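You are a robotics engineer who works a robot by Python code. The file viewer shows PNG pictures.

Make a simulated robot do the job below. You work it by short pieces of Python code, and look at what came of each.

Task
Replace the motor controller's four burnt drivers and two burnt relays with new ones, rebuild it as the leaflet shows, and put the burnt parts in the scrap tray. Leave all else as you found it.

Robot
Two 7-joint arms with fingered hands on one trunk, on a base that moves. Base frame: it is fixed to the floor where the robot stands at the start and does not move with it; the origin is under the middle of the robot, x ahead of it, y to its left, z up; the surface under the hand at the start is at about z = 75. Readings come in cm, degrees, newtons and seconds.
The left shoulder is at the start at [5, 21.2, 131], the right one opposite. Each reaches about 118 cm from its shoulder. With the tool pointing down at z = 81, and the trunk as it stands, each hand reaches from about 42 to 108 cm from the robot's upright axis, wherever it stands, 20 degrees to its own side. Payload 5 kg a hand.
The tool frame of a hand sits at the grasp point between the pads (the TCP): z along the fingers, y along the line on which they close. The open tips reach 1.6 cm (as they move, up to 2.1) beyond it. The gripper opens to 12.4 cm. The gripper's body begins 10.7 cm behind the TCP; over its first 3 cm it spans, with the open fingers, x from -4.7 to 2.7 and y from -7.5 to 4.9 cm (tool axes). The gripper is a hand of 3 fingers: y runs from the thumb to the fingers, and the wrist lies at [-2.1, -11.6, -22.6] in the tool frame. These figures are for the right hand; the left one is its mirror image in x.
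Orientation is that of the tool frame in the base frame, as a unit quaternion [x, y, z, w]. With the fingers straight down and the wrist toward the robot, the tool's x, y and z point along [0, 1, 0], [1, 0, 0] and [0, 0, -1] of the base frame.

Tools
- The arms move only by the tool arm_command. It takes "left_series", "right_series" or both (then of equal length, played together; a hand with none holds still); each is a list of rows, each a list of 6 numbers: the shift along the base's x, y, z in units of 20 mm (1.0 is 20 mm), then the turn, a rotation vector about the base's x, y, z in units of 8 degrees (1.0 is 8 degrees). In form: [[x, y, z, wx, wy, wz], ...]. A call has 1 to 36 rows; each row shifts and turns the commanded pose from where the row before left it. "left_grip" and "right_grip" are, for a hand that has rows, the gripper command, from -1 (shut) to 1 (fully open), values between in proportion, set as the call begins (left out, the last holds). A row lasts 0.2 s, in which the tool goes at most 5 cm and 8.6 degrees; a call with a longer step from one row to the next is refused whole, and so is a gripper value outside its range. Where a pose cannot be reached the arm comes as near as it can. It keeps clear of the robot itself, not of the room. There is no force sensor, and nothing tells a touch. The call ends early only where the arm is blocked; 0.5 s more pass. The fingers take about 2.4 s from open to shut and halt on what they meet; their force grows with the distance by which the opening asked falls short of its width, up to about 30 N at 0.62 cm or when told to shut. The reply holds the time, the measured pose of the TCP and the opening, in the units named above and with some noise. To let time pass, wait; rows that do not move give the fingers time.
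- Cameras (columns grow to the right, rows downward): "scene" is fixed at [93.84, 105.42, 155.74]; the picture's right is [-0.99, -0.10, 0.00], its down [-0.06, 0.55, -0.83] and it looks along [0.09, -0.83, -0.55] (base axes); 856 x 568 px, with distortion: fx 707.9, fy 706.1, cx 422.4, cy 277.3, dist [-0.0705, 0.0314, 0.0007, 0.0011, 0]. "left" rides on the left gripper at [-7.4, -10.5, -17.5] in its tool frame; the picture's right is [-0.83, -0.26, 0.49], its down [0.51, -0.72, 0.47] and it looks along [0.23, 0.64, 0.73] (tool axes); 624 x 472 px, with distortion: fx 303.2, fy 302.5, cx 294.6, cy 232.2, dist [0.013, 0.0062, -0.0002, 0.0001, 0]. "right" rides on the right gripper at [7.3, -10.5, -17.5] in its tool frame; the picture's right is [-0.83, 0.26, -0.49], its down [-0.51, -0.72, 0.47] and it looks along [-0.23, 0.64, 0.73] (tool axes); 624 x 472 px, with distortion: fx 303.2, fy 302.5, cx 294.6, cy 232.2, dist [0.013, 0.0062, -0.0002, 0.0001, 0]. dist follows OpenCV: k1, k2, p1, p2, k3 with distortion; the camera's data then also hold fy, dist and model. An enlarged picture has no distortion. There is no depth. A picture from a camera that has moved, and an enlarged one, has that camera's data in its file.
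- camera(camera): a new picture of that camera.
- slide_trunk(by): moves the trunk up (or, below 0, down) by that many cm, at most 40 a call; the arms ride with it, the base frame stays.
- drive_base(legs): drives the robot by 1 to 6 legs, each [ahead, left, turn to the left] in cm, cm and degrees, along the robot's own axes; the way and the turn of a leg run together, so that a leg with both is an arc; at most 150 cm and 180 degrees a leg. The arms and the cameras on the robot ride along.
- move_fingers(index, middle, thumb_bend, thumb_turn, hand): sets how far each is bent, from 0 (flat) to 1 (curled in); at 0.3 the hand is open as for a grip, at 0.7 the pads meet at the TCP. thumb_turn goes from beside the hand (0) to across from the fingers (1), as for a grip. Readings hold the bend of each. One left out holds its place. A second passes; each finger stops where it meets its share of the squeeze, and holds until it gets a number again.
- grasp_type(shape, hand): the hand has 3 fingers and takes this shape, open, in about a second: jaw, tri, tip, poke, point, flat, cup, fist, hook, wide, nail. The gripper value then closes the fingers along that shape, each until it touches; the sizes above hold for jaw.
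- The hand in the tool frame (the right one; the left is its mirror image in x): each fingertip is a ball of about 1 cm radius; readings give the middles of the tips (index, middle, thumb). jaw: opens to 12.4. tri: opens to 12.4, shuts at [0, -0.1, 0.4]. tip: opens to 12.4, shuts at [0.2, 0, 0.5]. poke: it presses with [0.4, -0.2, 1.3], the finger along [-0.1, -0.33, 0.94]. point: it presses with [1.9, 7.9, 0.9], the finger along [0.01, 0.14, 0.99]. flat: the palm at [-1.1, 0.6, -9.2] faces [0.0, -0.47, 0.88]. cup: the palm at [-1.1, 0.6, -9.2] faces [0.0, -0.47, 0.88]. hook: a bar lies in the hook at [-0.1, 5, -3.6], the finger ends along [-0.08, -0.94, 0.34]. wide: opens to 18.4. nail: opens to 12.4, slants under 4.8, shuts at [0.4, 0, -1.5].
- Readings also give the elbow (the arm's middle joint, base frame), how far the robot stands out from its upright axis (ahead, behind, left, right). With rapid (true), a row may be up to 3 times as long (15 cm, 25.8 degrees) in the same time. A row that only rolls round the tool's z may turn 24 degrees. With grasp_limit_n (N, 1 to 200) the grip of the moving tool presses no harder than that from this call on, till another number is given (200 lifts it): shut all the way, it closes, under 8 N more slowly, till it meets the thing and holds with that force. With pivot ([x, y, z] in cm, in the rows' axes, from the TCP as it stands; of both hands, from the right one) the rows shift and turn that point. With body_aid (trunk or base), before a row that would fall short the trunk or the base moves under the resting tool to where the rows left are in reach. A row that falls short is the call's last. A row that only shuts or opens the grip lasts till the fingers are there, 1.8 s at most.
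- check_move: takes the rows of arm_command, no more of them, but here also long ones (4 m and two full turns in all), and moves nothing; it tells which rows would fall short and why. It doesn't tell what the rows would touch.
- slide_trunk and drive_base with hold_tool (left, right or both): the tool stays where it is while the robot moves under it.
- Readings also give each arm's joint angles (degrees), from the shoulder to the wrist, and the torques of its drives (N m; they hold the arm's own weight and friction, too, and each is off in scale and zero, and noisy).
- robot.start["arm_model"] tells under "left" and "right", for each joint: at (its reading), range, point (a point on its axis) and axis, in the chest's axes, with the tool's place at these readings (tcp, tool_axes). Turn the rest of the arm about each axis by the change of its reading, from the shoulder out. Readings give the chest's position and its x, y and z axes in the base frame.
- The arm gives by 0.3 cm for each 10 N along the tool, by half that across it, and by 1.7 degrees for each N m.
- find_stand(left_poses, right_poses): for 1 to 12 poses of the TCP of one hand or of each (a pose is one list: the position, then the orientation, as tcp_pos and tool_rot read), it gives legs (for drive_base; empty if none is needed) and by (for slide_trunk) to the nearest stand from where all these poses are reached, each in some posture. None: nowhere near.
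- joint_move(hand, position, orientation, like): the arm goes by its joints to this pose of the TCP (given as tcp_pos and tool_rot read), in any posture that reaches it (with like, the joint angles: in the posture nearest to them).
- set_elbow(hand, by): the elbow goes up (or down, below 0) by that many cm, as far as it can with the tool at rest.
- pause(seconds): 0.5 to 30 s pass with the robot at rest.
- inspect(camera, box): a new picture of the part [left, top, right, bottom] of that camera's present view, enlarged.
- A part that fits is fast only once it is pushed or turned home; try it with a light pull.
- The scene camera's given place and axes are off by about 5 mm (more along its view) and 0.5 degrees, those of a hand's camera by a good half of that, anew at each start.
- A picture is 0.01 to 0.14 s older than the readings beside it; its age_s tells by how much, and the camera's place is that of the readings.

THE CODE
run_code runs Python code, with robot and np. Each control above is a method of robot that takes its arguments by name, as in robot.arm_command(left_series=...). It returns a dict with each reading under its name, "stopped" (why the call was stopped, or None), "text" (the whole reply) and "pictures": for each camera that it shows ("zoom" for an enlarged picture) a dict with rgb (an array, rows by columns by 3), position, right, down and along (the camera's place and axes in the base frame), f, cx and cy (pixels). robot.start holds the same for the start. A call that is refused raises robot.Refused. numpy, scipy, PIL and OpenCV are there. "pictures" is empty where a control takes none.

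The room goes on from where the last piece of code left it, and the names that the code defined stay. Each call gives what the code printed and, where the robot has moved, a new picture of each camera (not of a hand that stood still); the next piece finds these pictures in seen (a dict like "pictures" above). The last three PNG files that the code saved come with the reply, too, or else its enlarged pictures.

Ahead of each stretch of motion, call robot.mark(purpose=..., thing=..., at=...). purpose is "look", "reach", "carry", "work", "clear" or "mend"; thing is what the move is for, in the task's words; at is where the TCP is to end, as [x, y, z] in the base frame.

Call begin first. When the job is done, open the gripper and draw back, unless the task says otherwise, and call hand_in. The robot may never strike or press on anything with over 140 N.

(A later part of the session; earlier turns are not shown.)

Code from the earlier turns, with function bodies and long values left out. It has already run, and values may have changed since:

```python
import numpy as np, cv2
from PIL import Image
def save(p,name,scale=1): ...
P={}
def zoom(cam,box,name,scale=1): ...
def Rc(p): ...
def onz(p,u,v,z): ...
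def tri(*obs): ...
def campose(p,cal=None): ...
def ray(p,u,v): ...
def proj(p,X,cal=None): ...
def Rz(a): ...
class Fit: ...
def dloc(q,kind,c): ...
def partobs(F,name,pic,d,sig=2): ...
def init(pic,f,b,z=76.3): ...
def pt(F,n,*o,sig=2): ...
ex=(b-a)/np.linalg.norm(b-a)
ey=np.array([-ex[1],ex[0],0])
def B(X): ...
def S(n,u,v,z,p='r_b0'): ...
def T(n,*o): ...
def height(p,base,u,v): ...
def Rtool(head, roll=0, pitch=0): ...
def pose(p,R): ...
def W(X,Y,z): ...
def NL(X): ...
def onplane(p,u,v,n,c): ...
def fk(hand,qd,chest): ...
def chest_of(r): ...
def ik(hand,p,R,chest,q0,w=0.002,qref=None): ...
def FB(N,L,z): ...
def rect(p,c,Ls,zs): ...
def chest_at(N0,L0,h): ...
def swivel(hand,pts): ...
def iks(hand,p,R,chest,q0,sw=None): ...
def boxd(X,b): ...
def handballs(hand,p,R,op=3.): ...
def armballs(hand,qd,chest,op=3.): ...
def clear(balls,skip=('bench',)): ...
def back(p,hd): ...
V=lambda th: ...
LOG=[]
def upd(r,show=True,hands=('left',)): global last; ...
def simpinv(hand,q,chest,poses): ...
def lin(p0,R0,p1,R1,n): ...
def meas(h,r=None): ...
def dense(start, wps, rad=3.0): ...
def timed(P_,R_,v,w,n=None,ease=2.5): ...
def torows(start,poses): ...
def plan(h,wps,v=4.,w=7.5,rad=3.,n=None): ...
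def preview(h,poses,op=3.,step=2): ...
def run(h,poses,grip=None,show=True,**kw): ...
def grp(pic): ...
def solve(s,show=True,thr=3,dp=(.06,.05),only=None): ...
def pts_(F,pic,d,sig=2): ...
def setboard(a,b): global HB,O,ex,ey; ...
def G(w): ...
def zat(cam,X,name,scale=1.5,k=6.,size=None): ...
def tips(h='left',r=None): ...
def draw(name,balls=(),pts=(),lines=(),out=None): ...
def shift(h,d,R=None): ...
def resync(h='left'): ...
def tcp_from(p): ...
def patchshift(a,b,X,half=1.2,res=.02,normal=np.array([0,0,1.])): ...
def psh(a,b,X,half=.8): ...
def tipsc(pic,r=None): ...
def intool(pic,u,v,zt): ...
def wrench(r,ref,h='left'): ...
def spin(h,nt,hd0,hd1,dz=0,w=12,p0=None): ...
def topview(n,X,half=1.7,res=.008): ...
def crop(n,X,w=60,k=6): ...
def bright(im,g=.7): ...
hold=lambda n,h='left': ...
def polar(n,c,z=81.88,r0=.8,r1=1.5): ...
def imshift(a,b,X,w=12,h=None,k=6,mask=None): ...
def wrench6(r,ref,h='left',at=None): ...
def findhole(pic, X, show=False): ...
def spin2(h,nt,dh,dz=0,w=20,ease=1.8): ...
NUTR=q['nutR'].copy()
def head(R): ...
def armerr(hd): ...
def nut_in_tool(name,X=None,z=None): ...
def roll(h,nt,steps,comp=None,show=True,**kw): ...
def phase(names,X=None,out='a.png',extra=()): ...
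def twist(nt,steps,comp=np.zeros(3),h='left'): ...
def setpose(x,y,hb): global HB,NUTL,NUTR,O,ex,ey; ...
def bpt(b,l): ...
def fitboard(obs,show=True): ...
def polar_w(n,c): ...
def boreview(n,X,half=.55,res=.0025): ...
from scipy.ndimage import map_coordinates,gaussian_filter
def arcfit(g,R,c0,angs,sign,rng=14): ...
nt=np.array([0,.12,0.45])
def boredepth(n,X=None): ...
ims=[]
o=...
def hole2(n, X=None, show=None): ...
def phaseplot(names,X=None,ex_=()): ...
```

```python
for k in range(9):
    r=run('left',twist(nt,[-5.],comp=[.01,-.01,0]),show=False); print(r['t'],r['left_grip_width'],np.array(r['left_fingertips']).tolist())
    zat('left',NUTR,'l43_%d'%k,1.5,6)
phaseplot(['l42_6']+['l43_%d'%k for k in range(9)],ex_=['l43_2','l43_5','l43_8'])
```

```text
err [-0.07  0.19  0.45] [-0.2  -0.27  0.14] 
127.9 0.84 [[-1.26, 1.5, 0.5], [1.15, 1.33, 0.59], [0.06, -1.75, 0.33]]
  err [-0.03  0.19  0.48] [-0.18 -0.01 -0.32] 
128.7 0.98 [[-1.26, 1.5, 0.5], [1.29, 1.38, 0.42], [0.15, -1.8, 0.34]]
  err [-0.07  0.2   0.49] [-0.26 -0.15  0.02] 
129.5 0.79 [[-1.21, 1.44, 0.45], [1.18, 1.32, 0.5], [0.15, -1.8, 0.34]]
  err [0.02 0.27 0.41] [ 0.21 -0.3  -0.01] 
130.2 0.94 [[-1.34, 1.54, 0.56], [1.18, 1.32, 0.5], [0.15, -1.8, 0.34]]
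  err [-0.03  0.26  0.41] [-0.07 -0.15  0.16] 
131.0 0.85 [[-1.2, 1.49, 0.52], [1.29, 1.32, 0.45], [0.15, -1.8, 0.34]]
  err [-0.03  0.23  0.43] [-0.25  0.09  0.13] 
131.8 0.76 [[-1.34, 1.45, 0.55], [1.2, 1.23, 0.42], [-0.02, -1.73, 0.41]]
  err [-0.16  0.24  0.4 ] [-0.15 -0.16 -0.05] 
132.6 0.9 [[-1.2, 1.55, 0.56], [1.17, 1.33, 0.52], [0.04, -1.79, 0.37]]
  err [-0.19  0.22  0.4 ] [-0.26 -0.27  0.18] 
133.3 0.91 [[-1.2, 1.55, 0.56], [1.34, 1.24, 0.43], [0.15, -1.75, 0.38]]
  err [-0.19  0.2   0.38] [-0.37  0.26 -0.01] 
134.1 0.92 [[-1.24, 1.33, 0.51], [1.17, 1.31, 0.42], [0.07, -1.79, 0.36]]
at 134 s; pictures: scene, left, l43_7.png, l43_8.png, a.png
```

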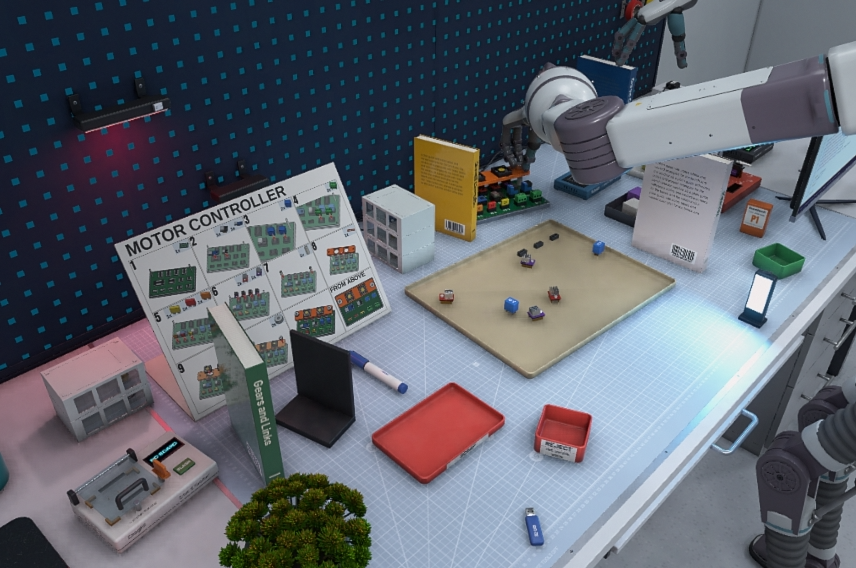

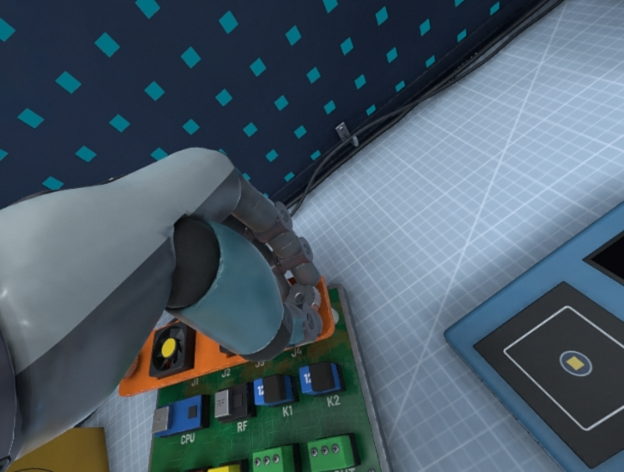

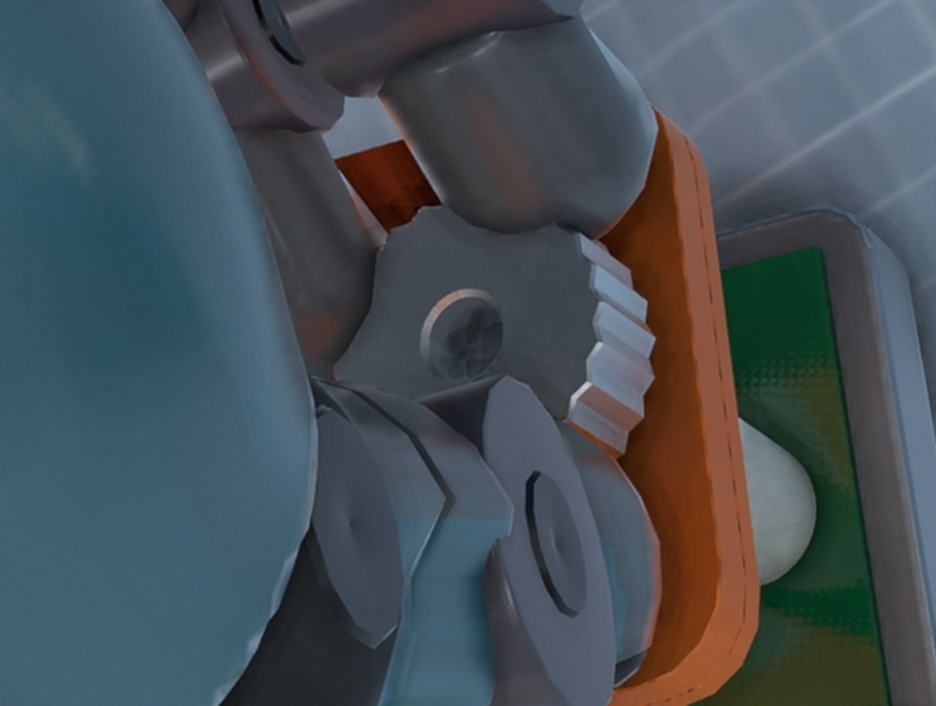

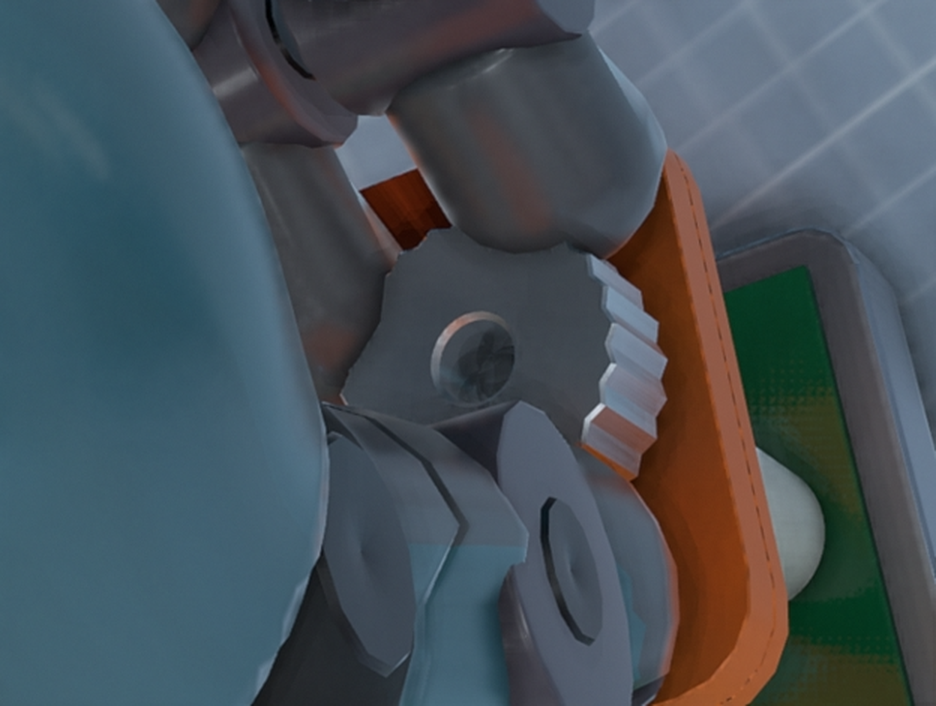

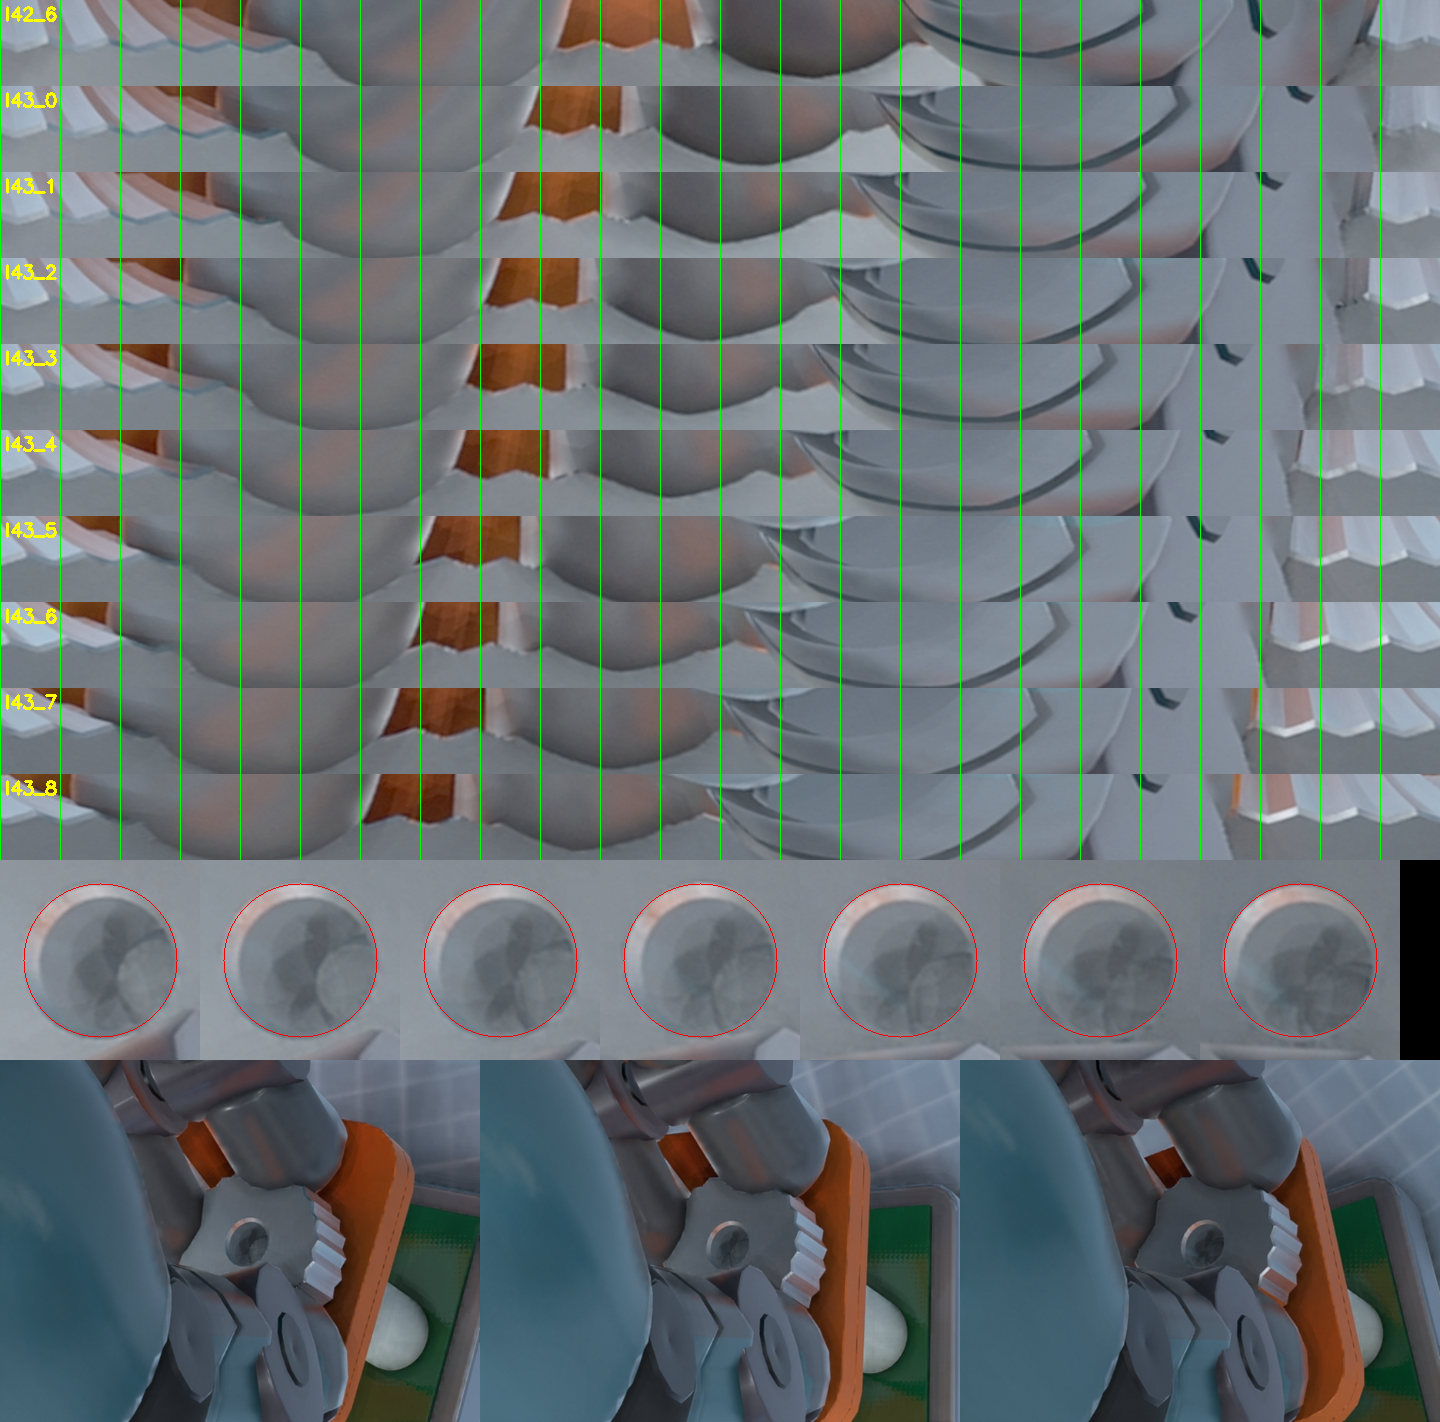

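```python
for k in range(10):
    r=run('left',twist(nt,[-6.],comp=[.012,-.012,0]),show=False,grip=G(.6) if k==0 else None); print(r['t'],r['left_grip_width'],np.array(r['left_fingertips']).tolist())
    zat('left',NUTR,'l44_%d'%k,1.5,6)
phaseplot(['l43_8']+['l44_%d'%k for k in range(10)],ex_=['l44_2','l44_5','l44_9'])
```

```text
err [-0.3   0.28  0.4 ] [-0.34  0.12  0.11] 
134.8 0.5 [[-1.33, 1.28, 0.56], [1.28, 0.94, 0.41], [-0.08, -1.47, 0.47]]
  err [-0.1   0.31  0.35] [-0.25 -0.23  0.13] 
135.5 0.51 [[-1.3, 1.39, 0.5], [1.36, 1.1, 0.51], [0.1, -1.67, 0.39]]
  err [-0.07  0.31  0.39] [-0.39 -0.28  0.01] 
136.2 0.55 [[-1.24, 1.37, 0.55], [1.28, 1.26, 0.51], [0.1, -1.67, 0.39]]
  err [-0.03  0.24  0.54] [-0.2  -0.15 -0.17] 
136.7 0.55 [[-1.28, 1.49, 0.59], [1.23, 1.23, 0.42], [0.1, -1.67, 0.39]]
  err [-0.14  0.09  0.39] [-0.45 -0.09 -0.18] 
137.2 0.55 [[-1.35, 1.41, 0.59], [1.23, 1.23, 0.42], [0.16, -1.83, 0.38]]
  err [-0.15  0.08  0.39] [-0.47  0.12  0.08] 
137.8 0.55 [[-1.3, 1.43, 0.59], [1.2, 1.32, 0.54], [0.16, -1.83, 0.38]]
  err [-0.27  0.12  0.4 ] [-0.47  0.23  0.  ] 
138.5 0.55 [[-1.34, 1.44, 0.64], [1.2, 1.32, 0.54], [0.2, -1.87, 0.44]]
  err [-0.17  0.15  0.44] [-0.12  0.08  0.04] 
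139.2 0.55 [[-1.27, 1.54, 0.63], [1.2, 1.32, 0.54], [0.14, -1.68, 0.42]]
  err [-0.06  0.12  0.31] [-0.09  0.28 -0.17] 
139.8 0.54 [[-1.27, 1.54, 0.63], [1.29, 1.12, 0.54], [0.11, -1.71, 0.35]]
  err [-0.22  0.22  0.37] [-0.2   0.15  0.17] 
140.4 0.54 [[-1.27, 1.54, 0.63], [1.29, 1.12, 0.54], [0.11, -1.71, 0.35]]
at 140 s; pictures: scene, left, l44_8.png, l44_9.png, a.png
```

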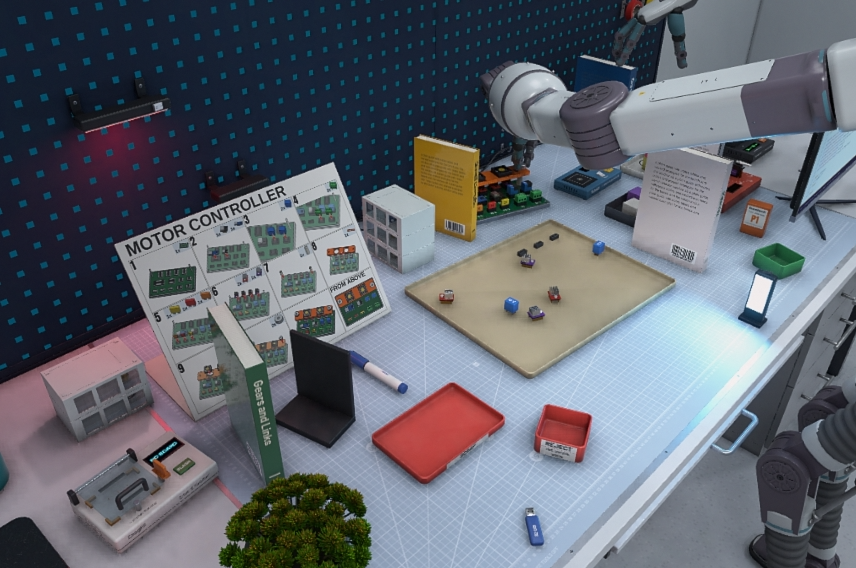

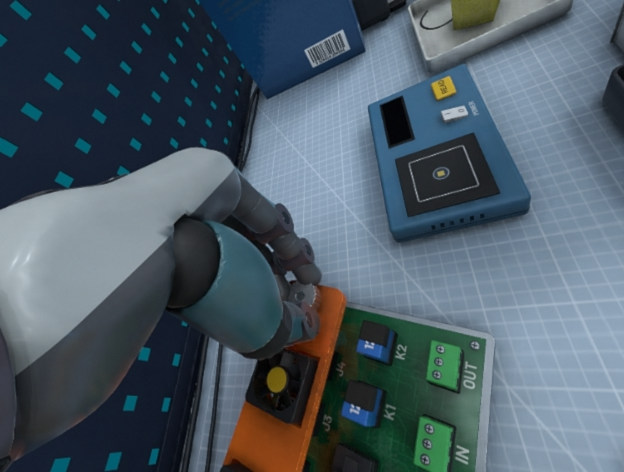

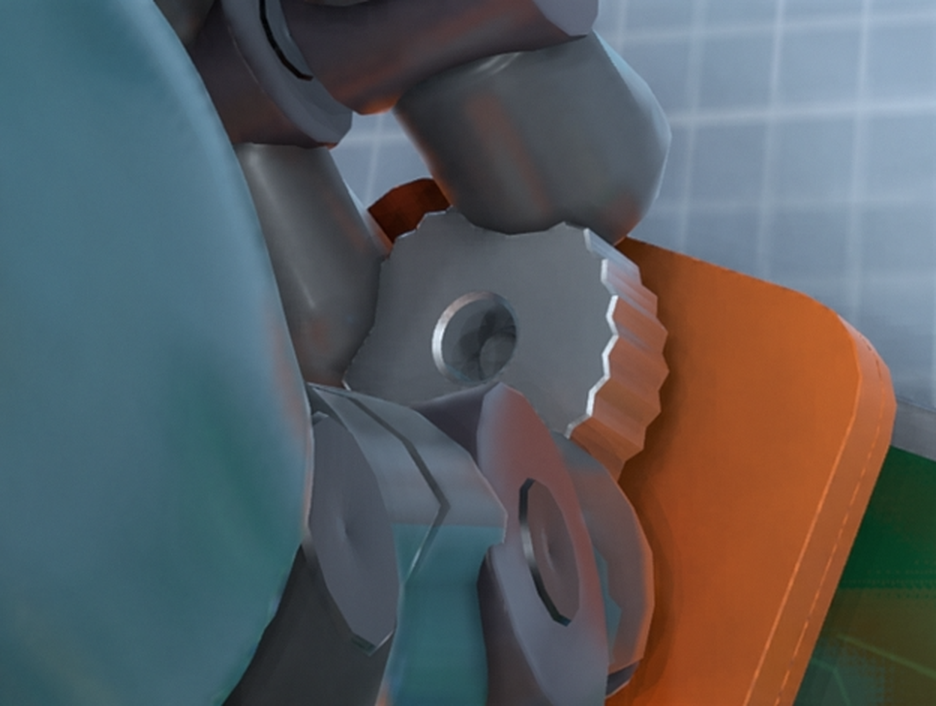

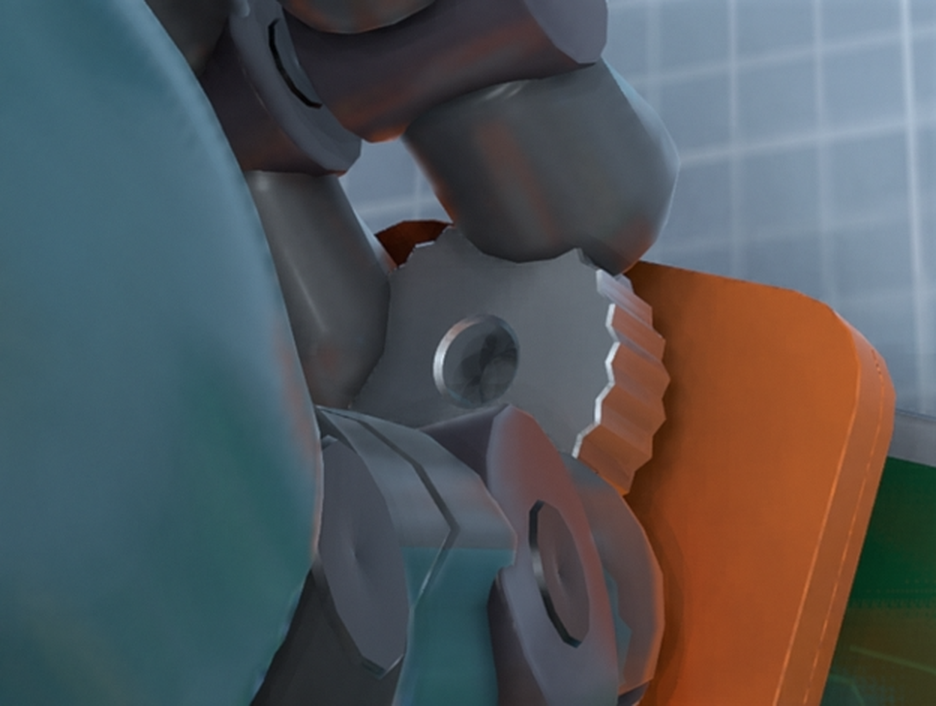

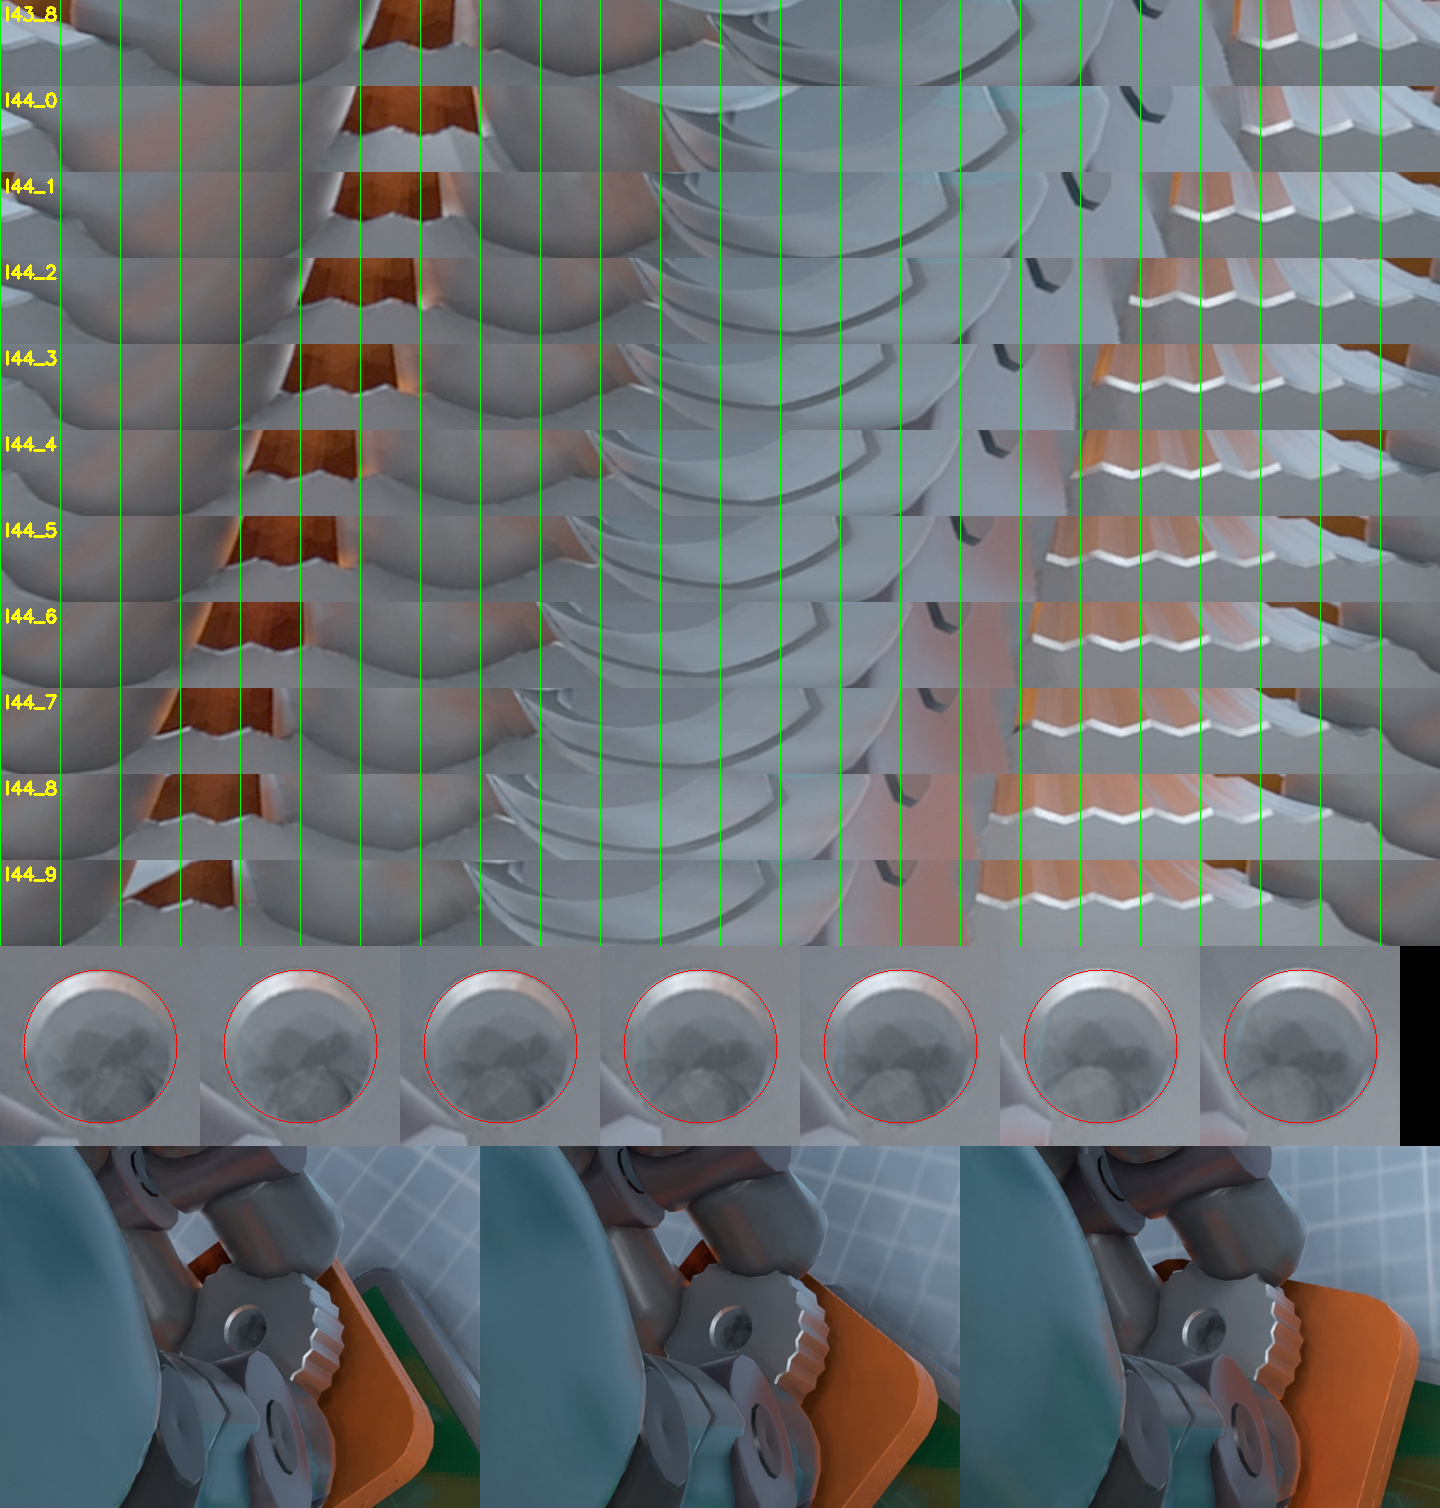

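```python
for k,a in enumerate([10,13,16,19,22,25.]):
    r=run('left',twist(nt,[a],comp=[-.002*a,.002*a,0]),show=False,rapid=True); print(r['t'],r['left_grip_width'],np.array(r['left_fingertips']).tolist())
    zat('left',NUTR,'l45_%d'%k,1.5,6)
    if abs(r['left_fingertips'][2][0])>.7: break
phaseplot(['l44_9']+['l45_%d'%j for j in range(k+1)],ex_=['l45_0','l45_2','l45_%d'%k])
```

```text
err [-0.14  0.22  0.36] [-0.1   0.34 -0.14] 
141.0 0.54 [[-1.27, 1.54, 0.63], [1.29, 1.12, 0.54], [0.11, -1.71, 0.35]]
  err [0.05 0.17 0.57] [-0.14  0.39  0.05] 
141.8 0.55 [[-1.27, 1.54, 0.63], [1.29, 1.12, 0.54], [0.28, -1.81, 0.4]]
  err [-0.17  0.26  0.43] [-0.22  0.03  0.32] 
142.4 0.55 [[-1.3, 1.37, 0.6], [1.19, 1.33, 0.55], [0.08, -1.7, 0.45]]
  err [-0.24  0.19  0.44] [-0.34  0.18  0.25] 
143.0 0.55 [[-1.3, 1.37, 0.6], [1.19, 1.33, 0.55], [0.08, -1.7, 0.45]]
  err [-0.21  0.35  0.46] [-0.3  -0.01 -0.25] 
143.6 0.61 [[-1.3, 1.37, 0.6], [1.19, 1.33, 0.55], [0.12, -1.81, 0.39]]
  err [-0.21  0.19  0.48] [-0.12 -0.12 -0.08] 
144.3 0.62 [[-1.3, 1.37, 0.6], [1.19, 1.33, 0.55], [0.09, -1.7, 0.44]]
at 144 s; pictures: scene, left, l45_4.png, l45_5.png, a.png
```

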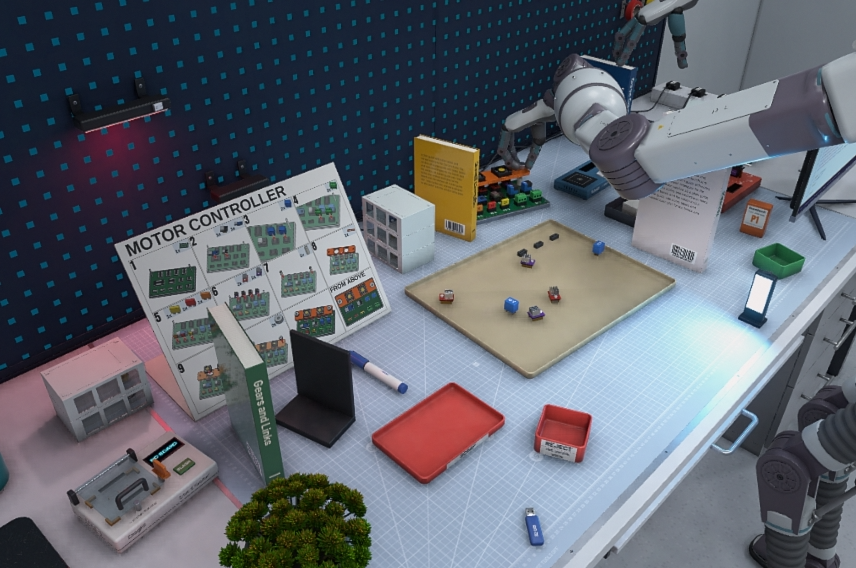

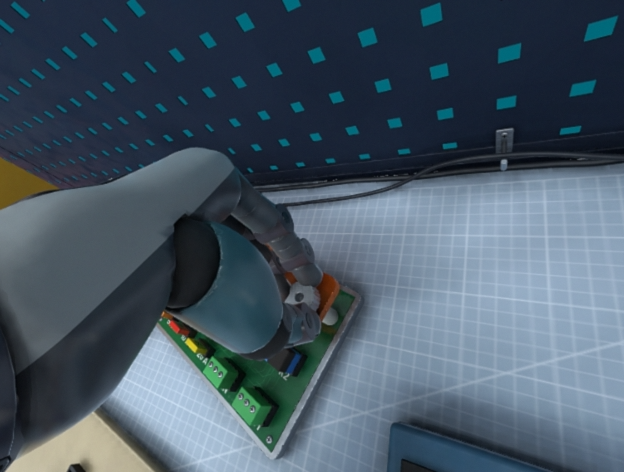

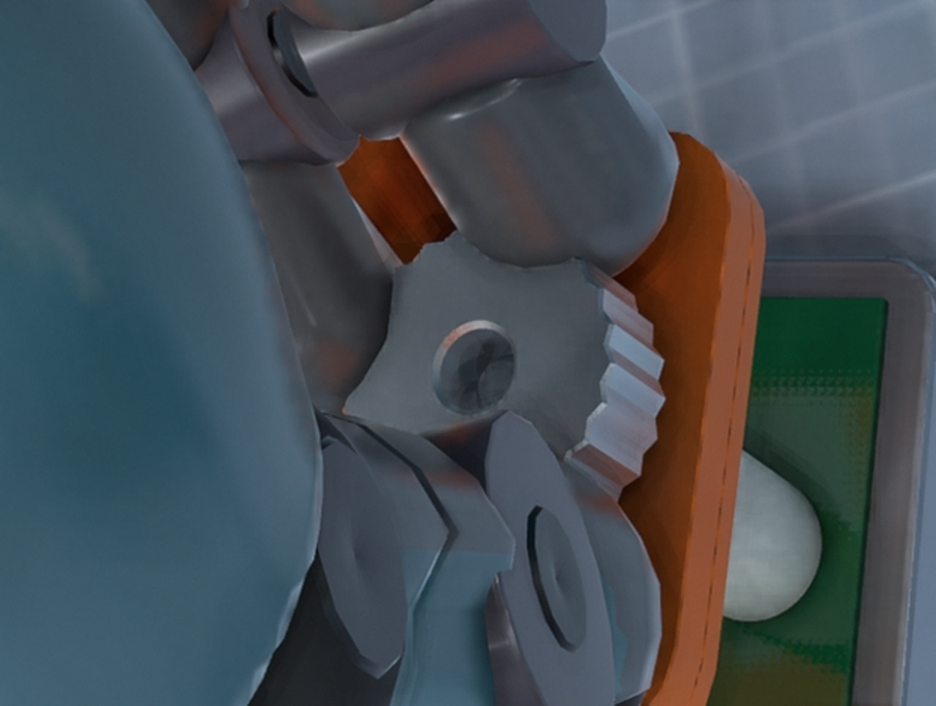

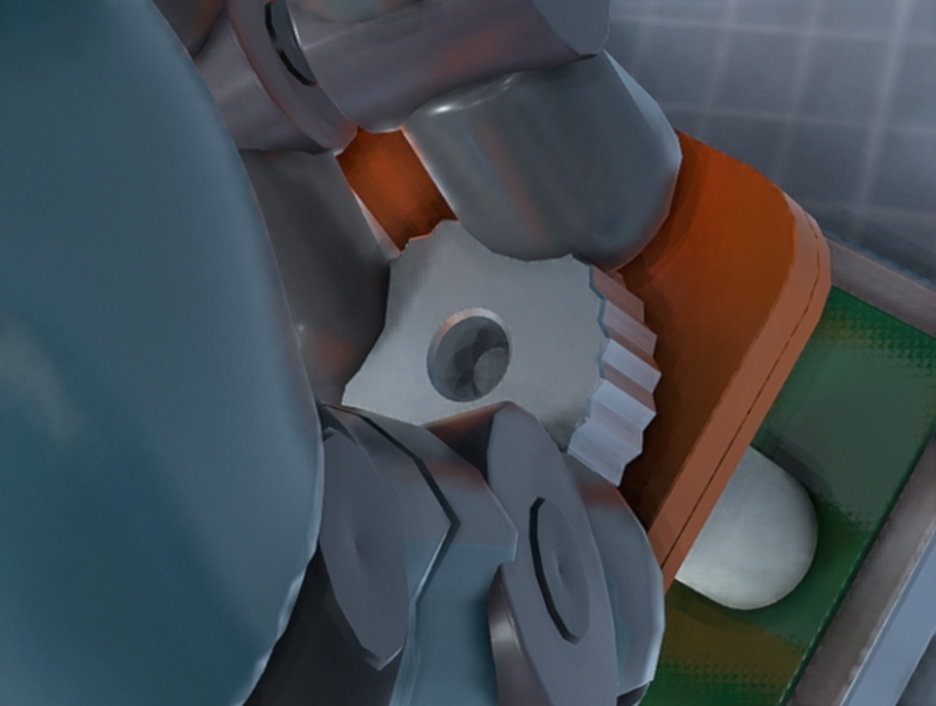

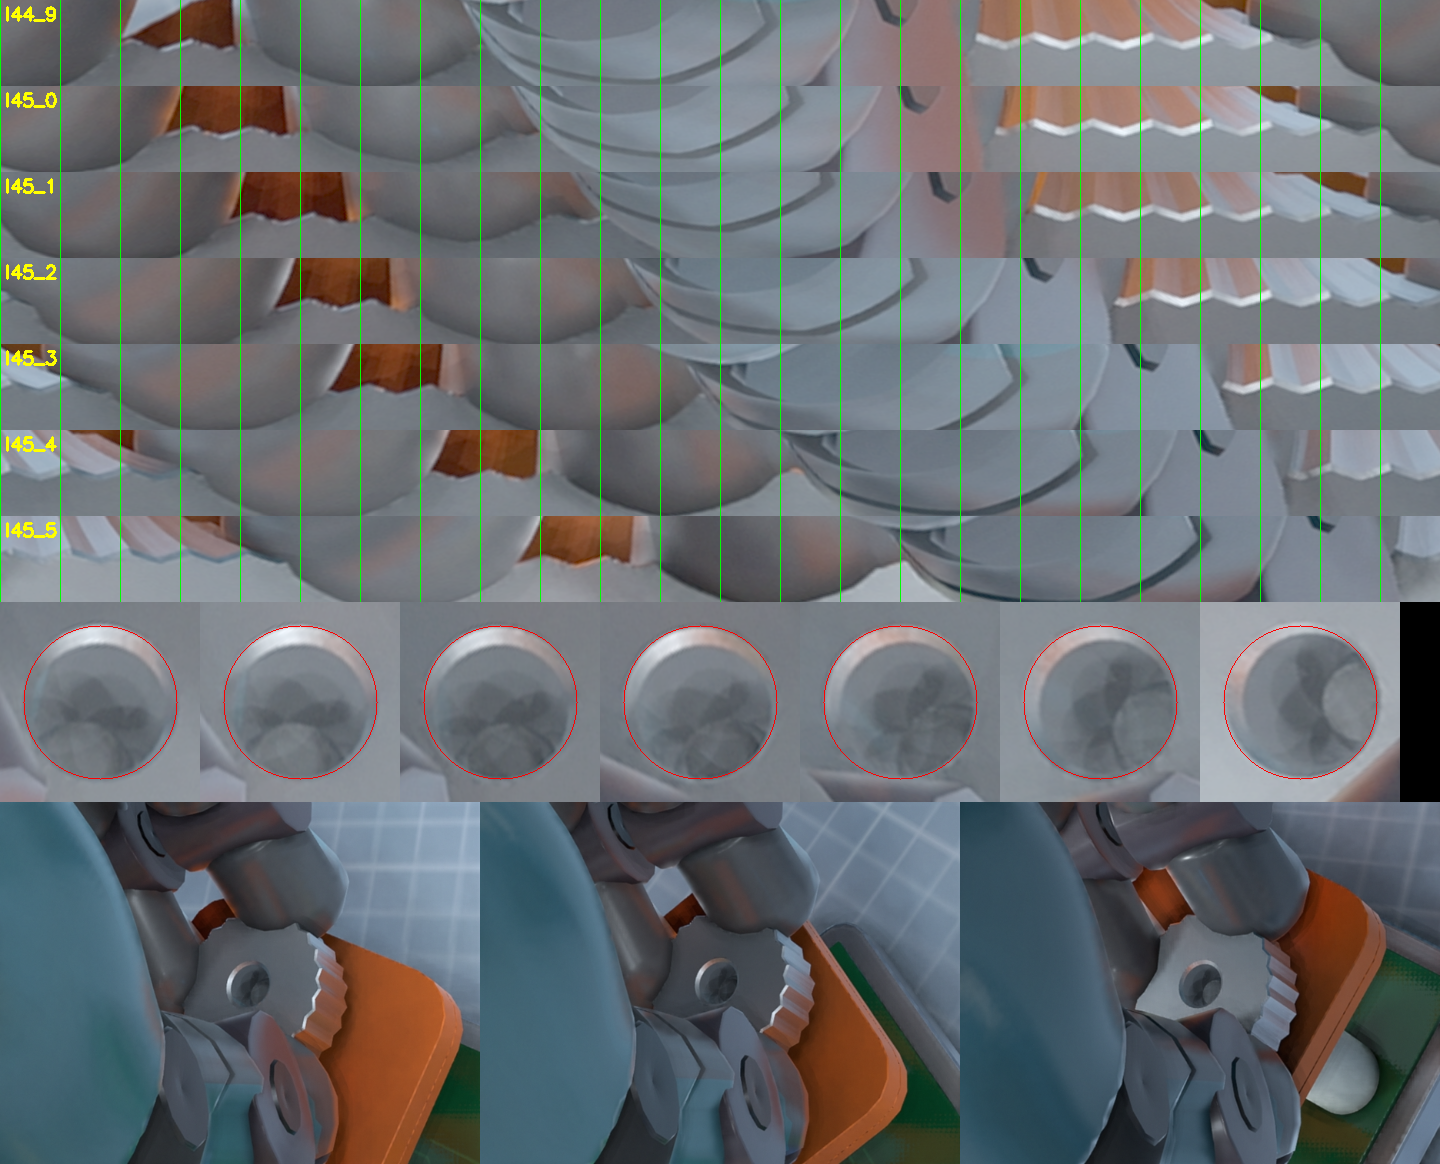

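```python
Image.fromarray(np.hstack([boredepth(n) for n in ['l42_5','l44_8','l45_5']])).save('b.png')
print(last['text'])
preview('left',hold(2))
zat('right',NUTR,'r45_a',1.5,6)
print(np.array([l['left_joint torques'] for l in LOG[-26:]]))
```

```text
l42_5 rise cm 0.004
l44_8 rise cm 0.006
l45_5 rise cm 0.002
t: 144.3
left_tcp_pos: [87.39, -58.01, 82.53]
left_tool_rot: [0.726, 0.688, -0.009, -0.008]
left_grip_width: 0.62
left_shape: tri
left_bend: [0.66, 0.67, 0.68, 1.0]
left_fingertips: [[-1.3, 1.37, 0.6], [1.19, 1.33, 0.55], [0.09, -1.7, 0.44]]
left_joint angles: [76.2, 6.9, -59.6, 61.5, 13.3, -87.8, 82.3]
left_joint torques: [45.75, 0.28, 11.82, 9.56, -0.66, -0.64, -0.03]
left_elbow: [70.28, -11.6, 105.35]
right_tcp_pos: [58.8, -64.74, 107.0]
right_tool_rot: [0.718, 0.696, 0.0, -0.001]
right_grip_width: 12.36
right_shape: jaw
right_bend: [0.3, 0.3, 0.3, 0.97]
right_fingertips: [[0.93, 7.11, 0.36], [-1.53, 7.14, 0.54], [-0.08, -7.23, 0.22]]
right_joint angles: [-45.5, 122.3, 57.1, 106.6, 94.8, -38.2, 6.8]
right_joint torques: [41.19, 11.39, 23.46, -4.96, 0.15, 0.42, -0.49]
right_elbow: [4.2, -64.9, 140.64]
left joints allow a turn about the tool's z of: [130.0, -50.0]
trunk travel left (down, up): [-49.6, 6.8]
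robot x, y, heading: [20.19, 0.91, -41.4]
stands out: [95.0, 26.0, 33.3, 69.5]
chest position: [22.68, -1.06, 131.33]
chest axes: [[0.7042, -0.6194, -0.3471], [0.6607, 0.7506, 0.0011], [0.2599, -0.2301, 0.9378]]
rows 2 min clearance (np.float64(3.3), 'wbook') at row 0 final q [ 76.   6. -60.  60.  13. -87.  82.] elbow [ 61.11   36.369 105.482] min j4 60 max|j6| 87
[[48.36 -2.48 13.73  6.97 -1.23 -0.12  0.06]
 [50.13  0.7  14.64  6.9  -1.46 -0.79  0.02]
 [46.53 -0.09 13.46  6.03 -0.97 -0.56  0.09]
 [47.93  0.83 14.44  5.37 -0.78 -0.55 -0.06]
 [46.54  1.98 13.97  5.28 -0.9  -0.84 -0.13]
 [47.21  2.22 14.39  5.91 -0.7  -0.8  -0.14]
 [45.42  1.52 15.3   4.97 -1.09 -0.47 -0.14]
 [47.5   2.63 14.27  5.1  -0.93 -0.82 -0.14]
 [47.33  2.8  14.7   5.22 -0.99 -0.51 -0.05]
 [48.97  2.24 16.27  5.97 -0.98  0.09 -0.01]
 [50.75  3.29 16.39  4.78 -1.32  0.08 -0.05]
 [48.73  2.2  16.23  5.41 -0.65  0.13 -0.06]
 [48.24  1.62 15.38  5.32 -0.27  0.03 -0.04]
 [46.48  0.66 14.01  5.72  0.05 -0.55  0.12]
 [46.41  1.14 14.05  6.37  0.03 -0.24  0.  ]
 [46.56  1.18 13.7   6.87  0.28 -0.59  0.08]
 [46.    0.5  13.64  7.29  0.67 -0.54  0.19]
 [48.34  1.18 13.36  5.92  0.17 -0.69  0.02]
 [50.04  1.91 13.21  6.66  0.08 -0.31  0.02]
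 [50.58  2.04 12.53  6.44 -0.07 -0.21 -0.1 ]
 [48.98  2.26 13.76  5.83  0.11 -0.34 -0.1 ]
 [45.96  1.39 13.05  6.76  0.35 -0.8  -0.01]
 [47.99  1.47 14.37  7.81  0.   -0.15  0.01]
 [45.89  1.44 14.01  8.37 -0.23 -0.08 -0.04]
 [45.34 -0.3  12.89  8.72 -0.37 -0.3  -0.09]
 [45.75  0.28 11.82  9.56 -0.66 -0.64 -0.03]]
at 144 s; pictures: b.png, r45_a.png
```

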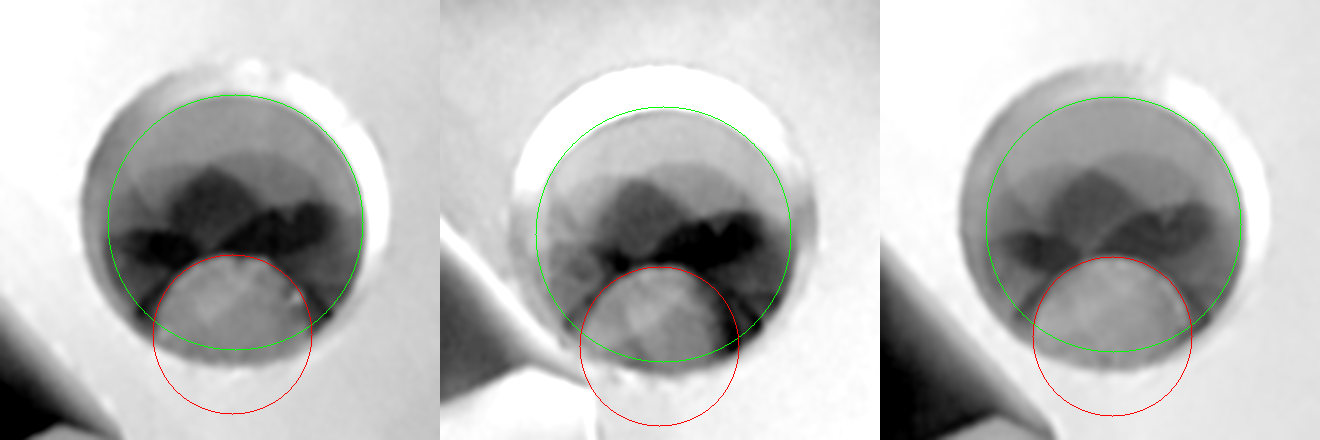

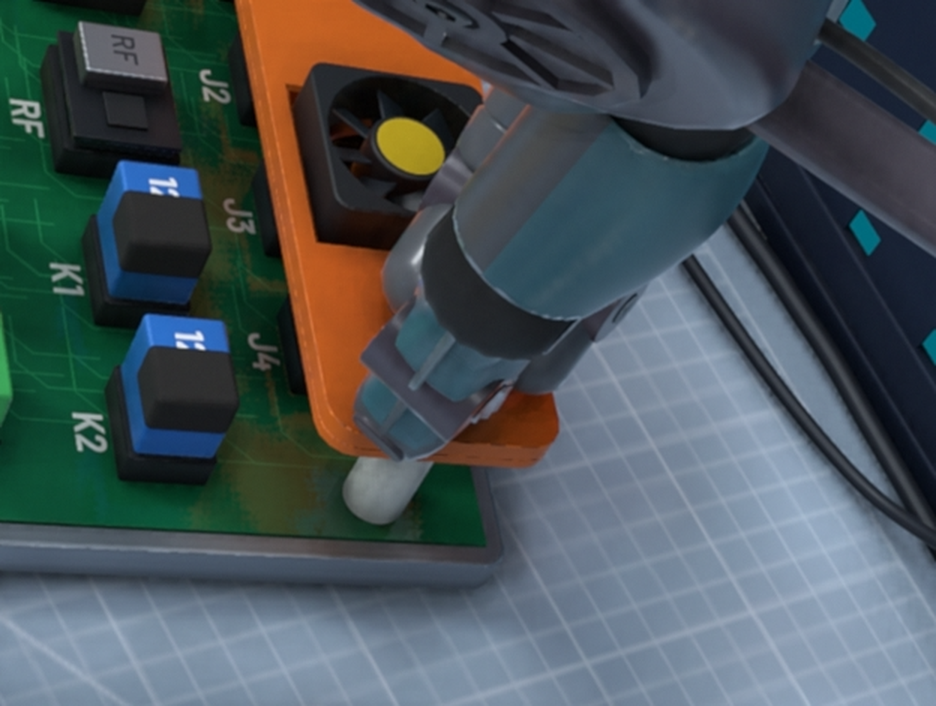

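```python
r=upd(robot.set_elbow(hand='left',by=6)); ref2=last
robot.mark(purpose='work',thing='right thumb nut',at=[87.4,-58.0,83.0])
for dz in (.35,.35):
    r=run('left',[shift('left',[0,0,dz])],show=False); print(r['t'],r['left_tcp_pos'],r['left_grip_width'],np.array(r['left_fingertips']).tolist(),wrench(last,ref2)[0])
zat('left',NUTR,'l46_0',1.5,6)
r=upd(robot.pause(seconds=1),False); print(r['t'],r['left_tcp_pos'],r['left_grip_width'],np.array(r['left_fingertips']).tolist(),wrench(last,ref2)[0])
zat('left',NUTR,'l46_1',1.5,6)
phaseplot(['l45_5','l46_0','l46_1'])
```

```text
t 145.4 stopped None | chest [22.67, -1.01, 131.45] [20.2, 0.93, -41.4]
  left [87.28, -57.97, 82.5] [0.726, 0.688, -0.008, -0.008] w 0.62 tri bend [0.65, 0.68, 0.68, 1.0] 
   tips [[-1.37, 1.35, 0.58], [1.19, 1.33, 0.55], [0.02, -1.84, 0.45]] 
   q [85.8, 10.2, -79.5, 61.1, 30.2, -83.7, 92.5] elbow [74.75, -11.45, 111.76] 
   tq [46.22, 0.74, 13.13, 4.45, -0.65, -0.77, -0.13]
  err [-0.15  0.15  0.07] [ 0.04  0.04 -0.08] 
146.1 [87.45, -58.05, 82.47] 0.56 [[-1.33, 1.35, 0.56], [1.19, 1.33, 0.55], [0.17, -1.73, 0.36]] [0.902 0.09  6.481]
  err [-0.09  0.18 -0.11] [ 0.04  0.04 -0.08] 
146.7 [87.51, -58.02, 82.64] 0.54 [[-1.33, 1.35, 0.56], [1.19, 1.33, 0.55], [0.17, -1.73, 0.36]] [ 0.137  1.458 12.697]
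147.7 [87.44, -58.1, 82.72] 0.53 [[-1.33, 1.35, 0.56], [1.19, 1.33, 0.55], [0.17, -1.73, 0.36]] [ 1.812  0.492 12.713]
at 148 s; pictures: scene, l46_0.png, l46_1.png, a.png
```

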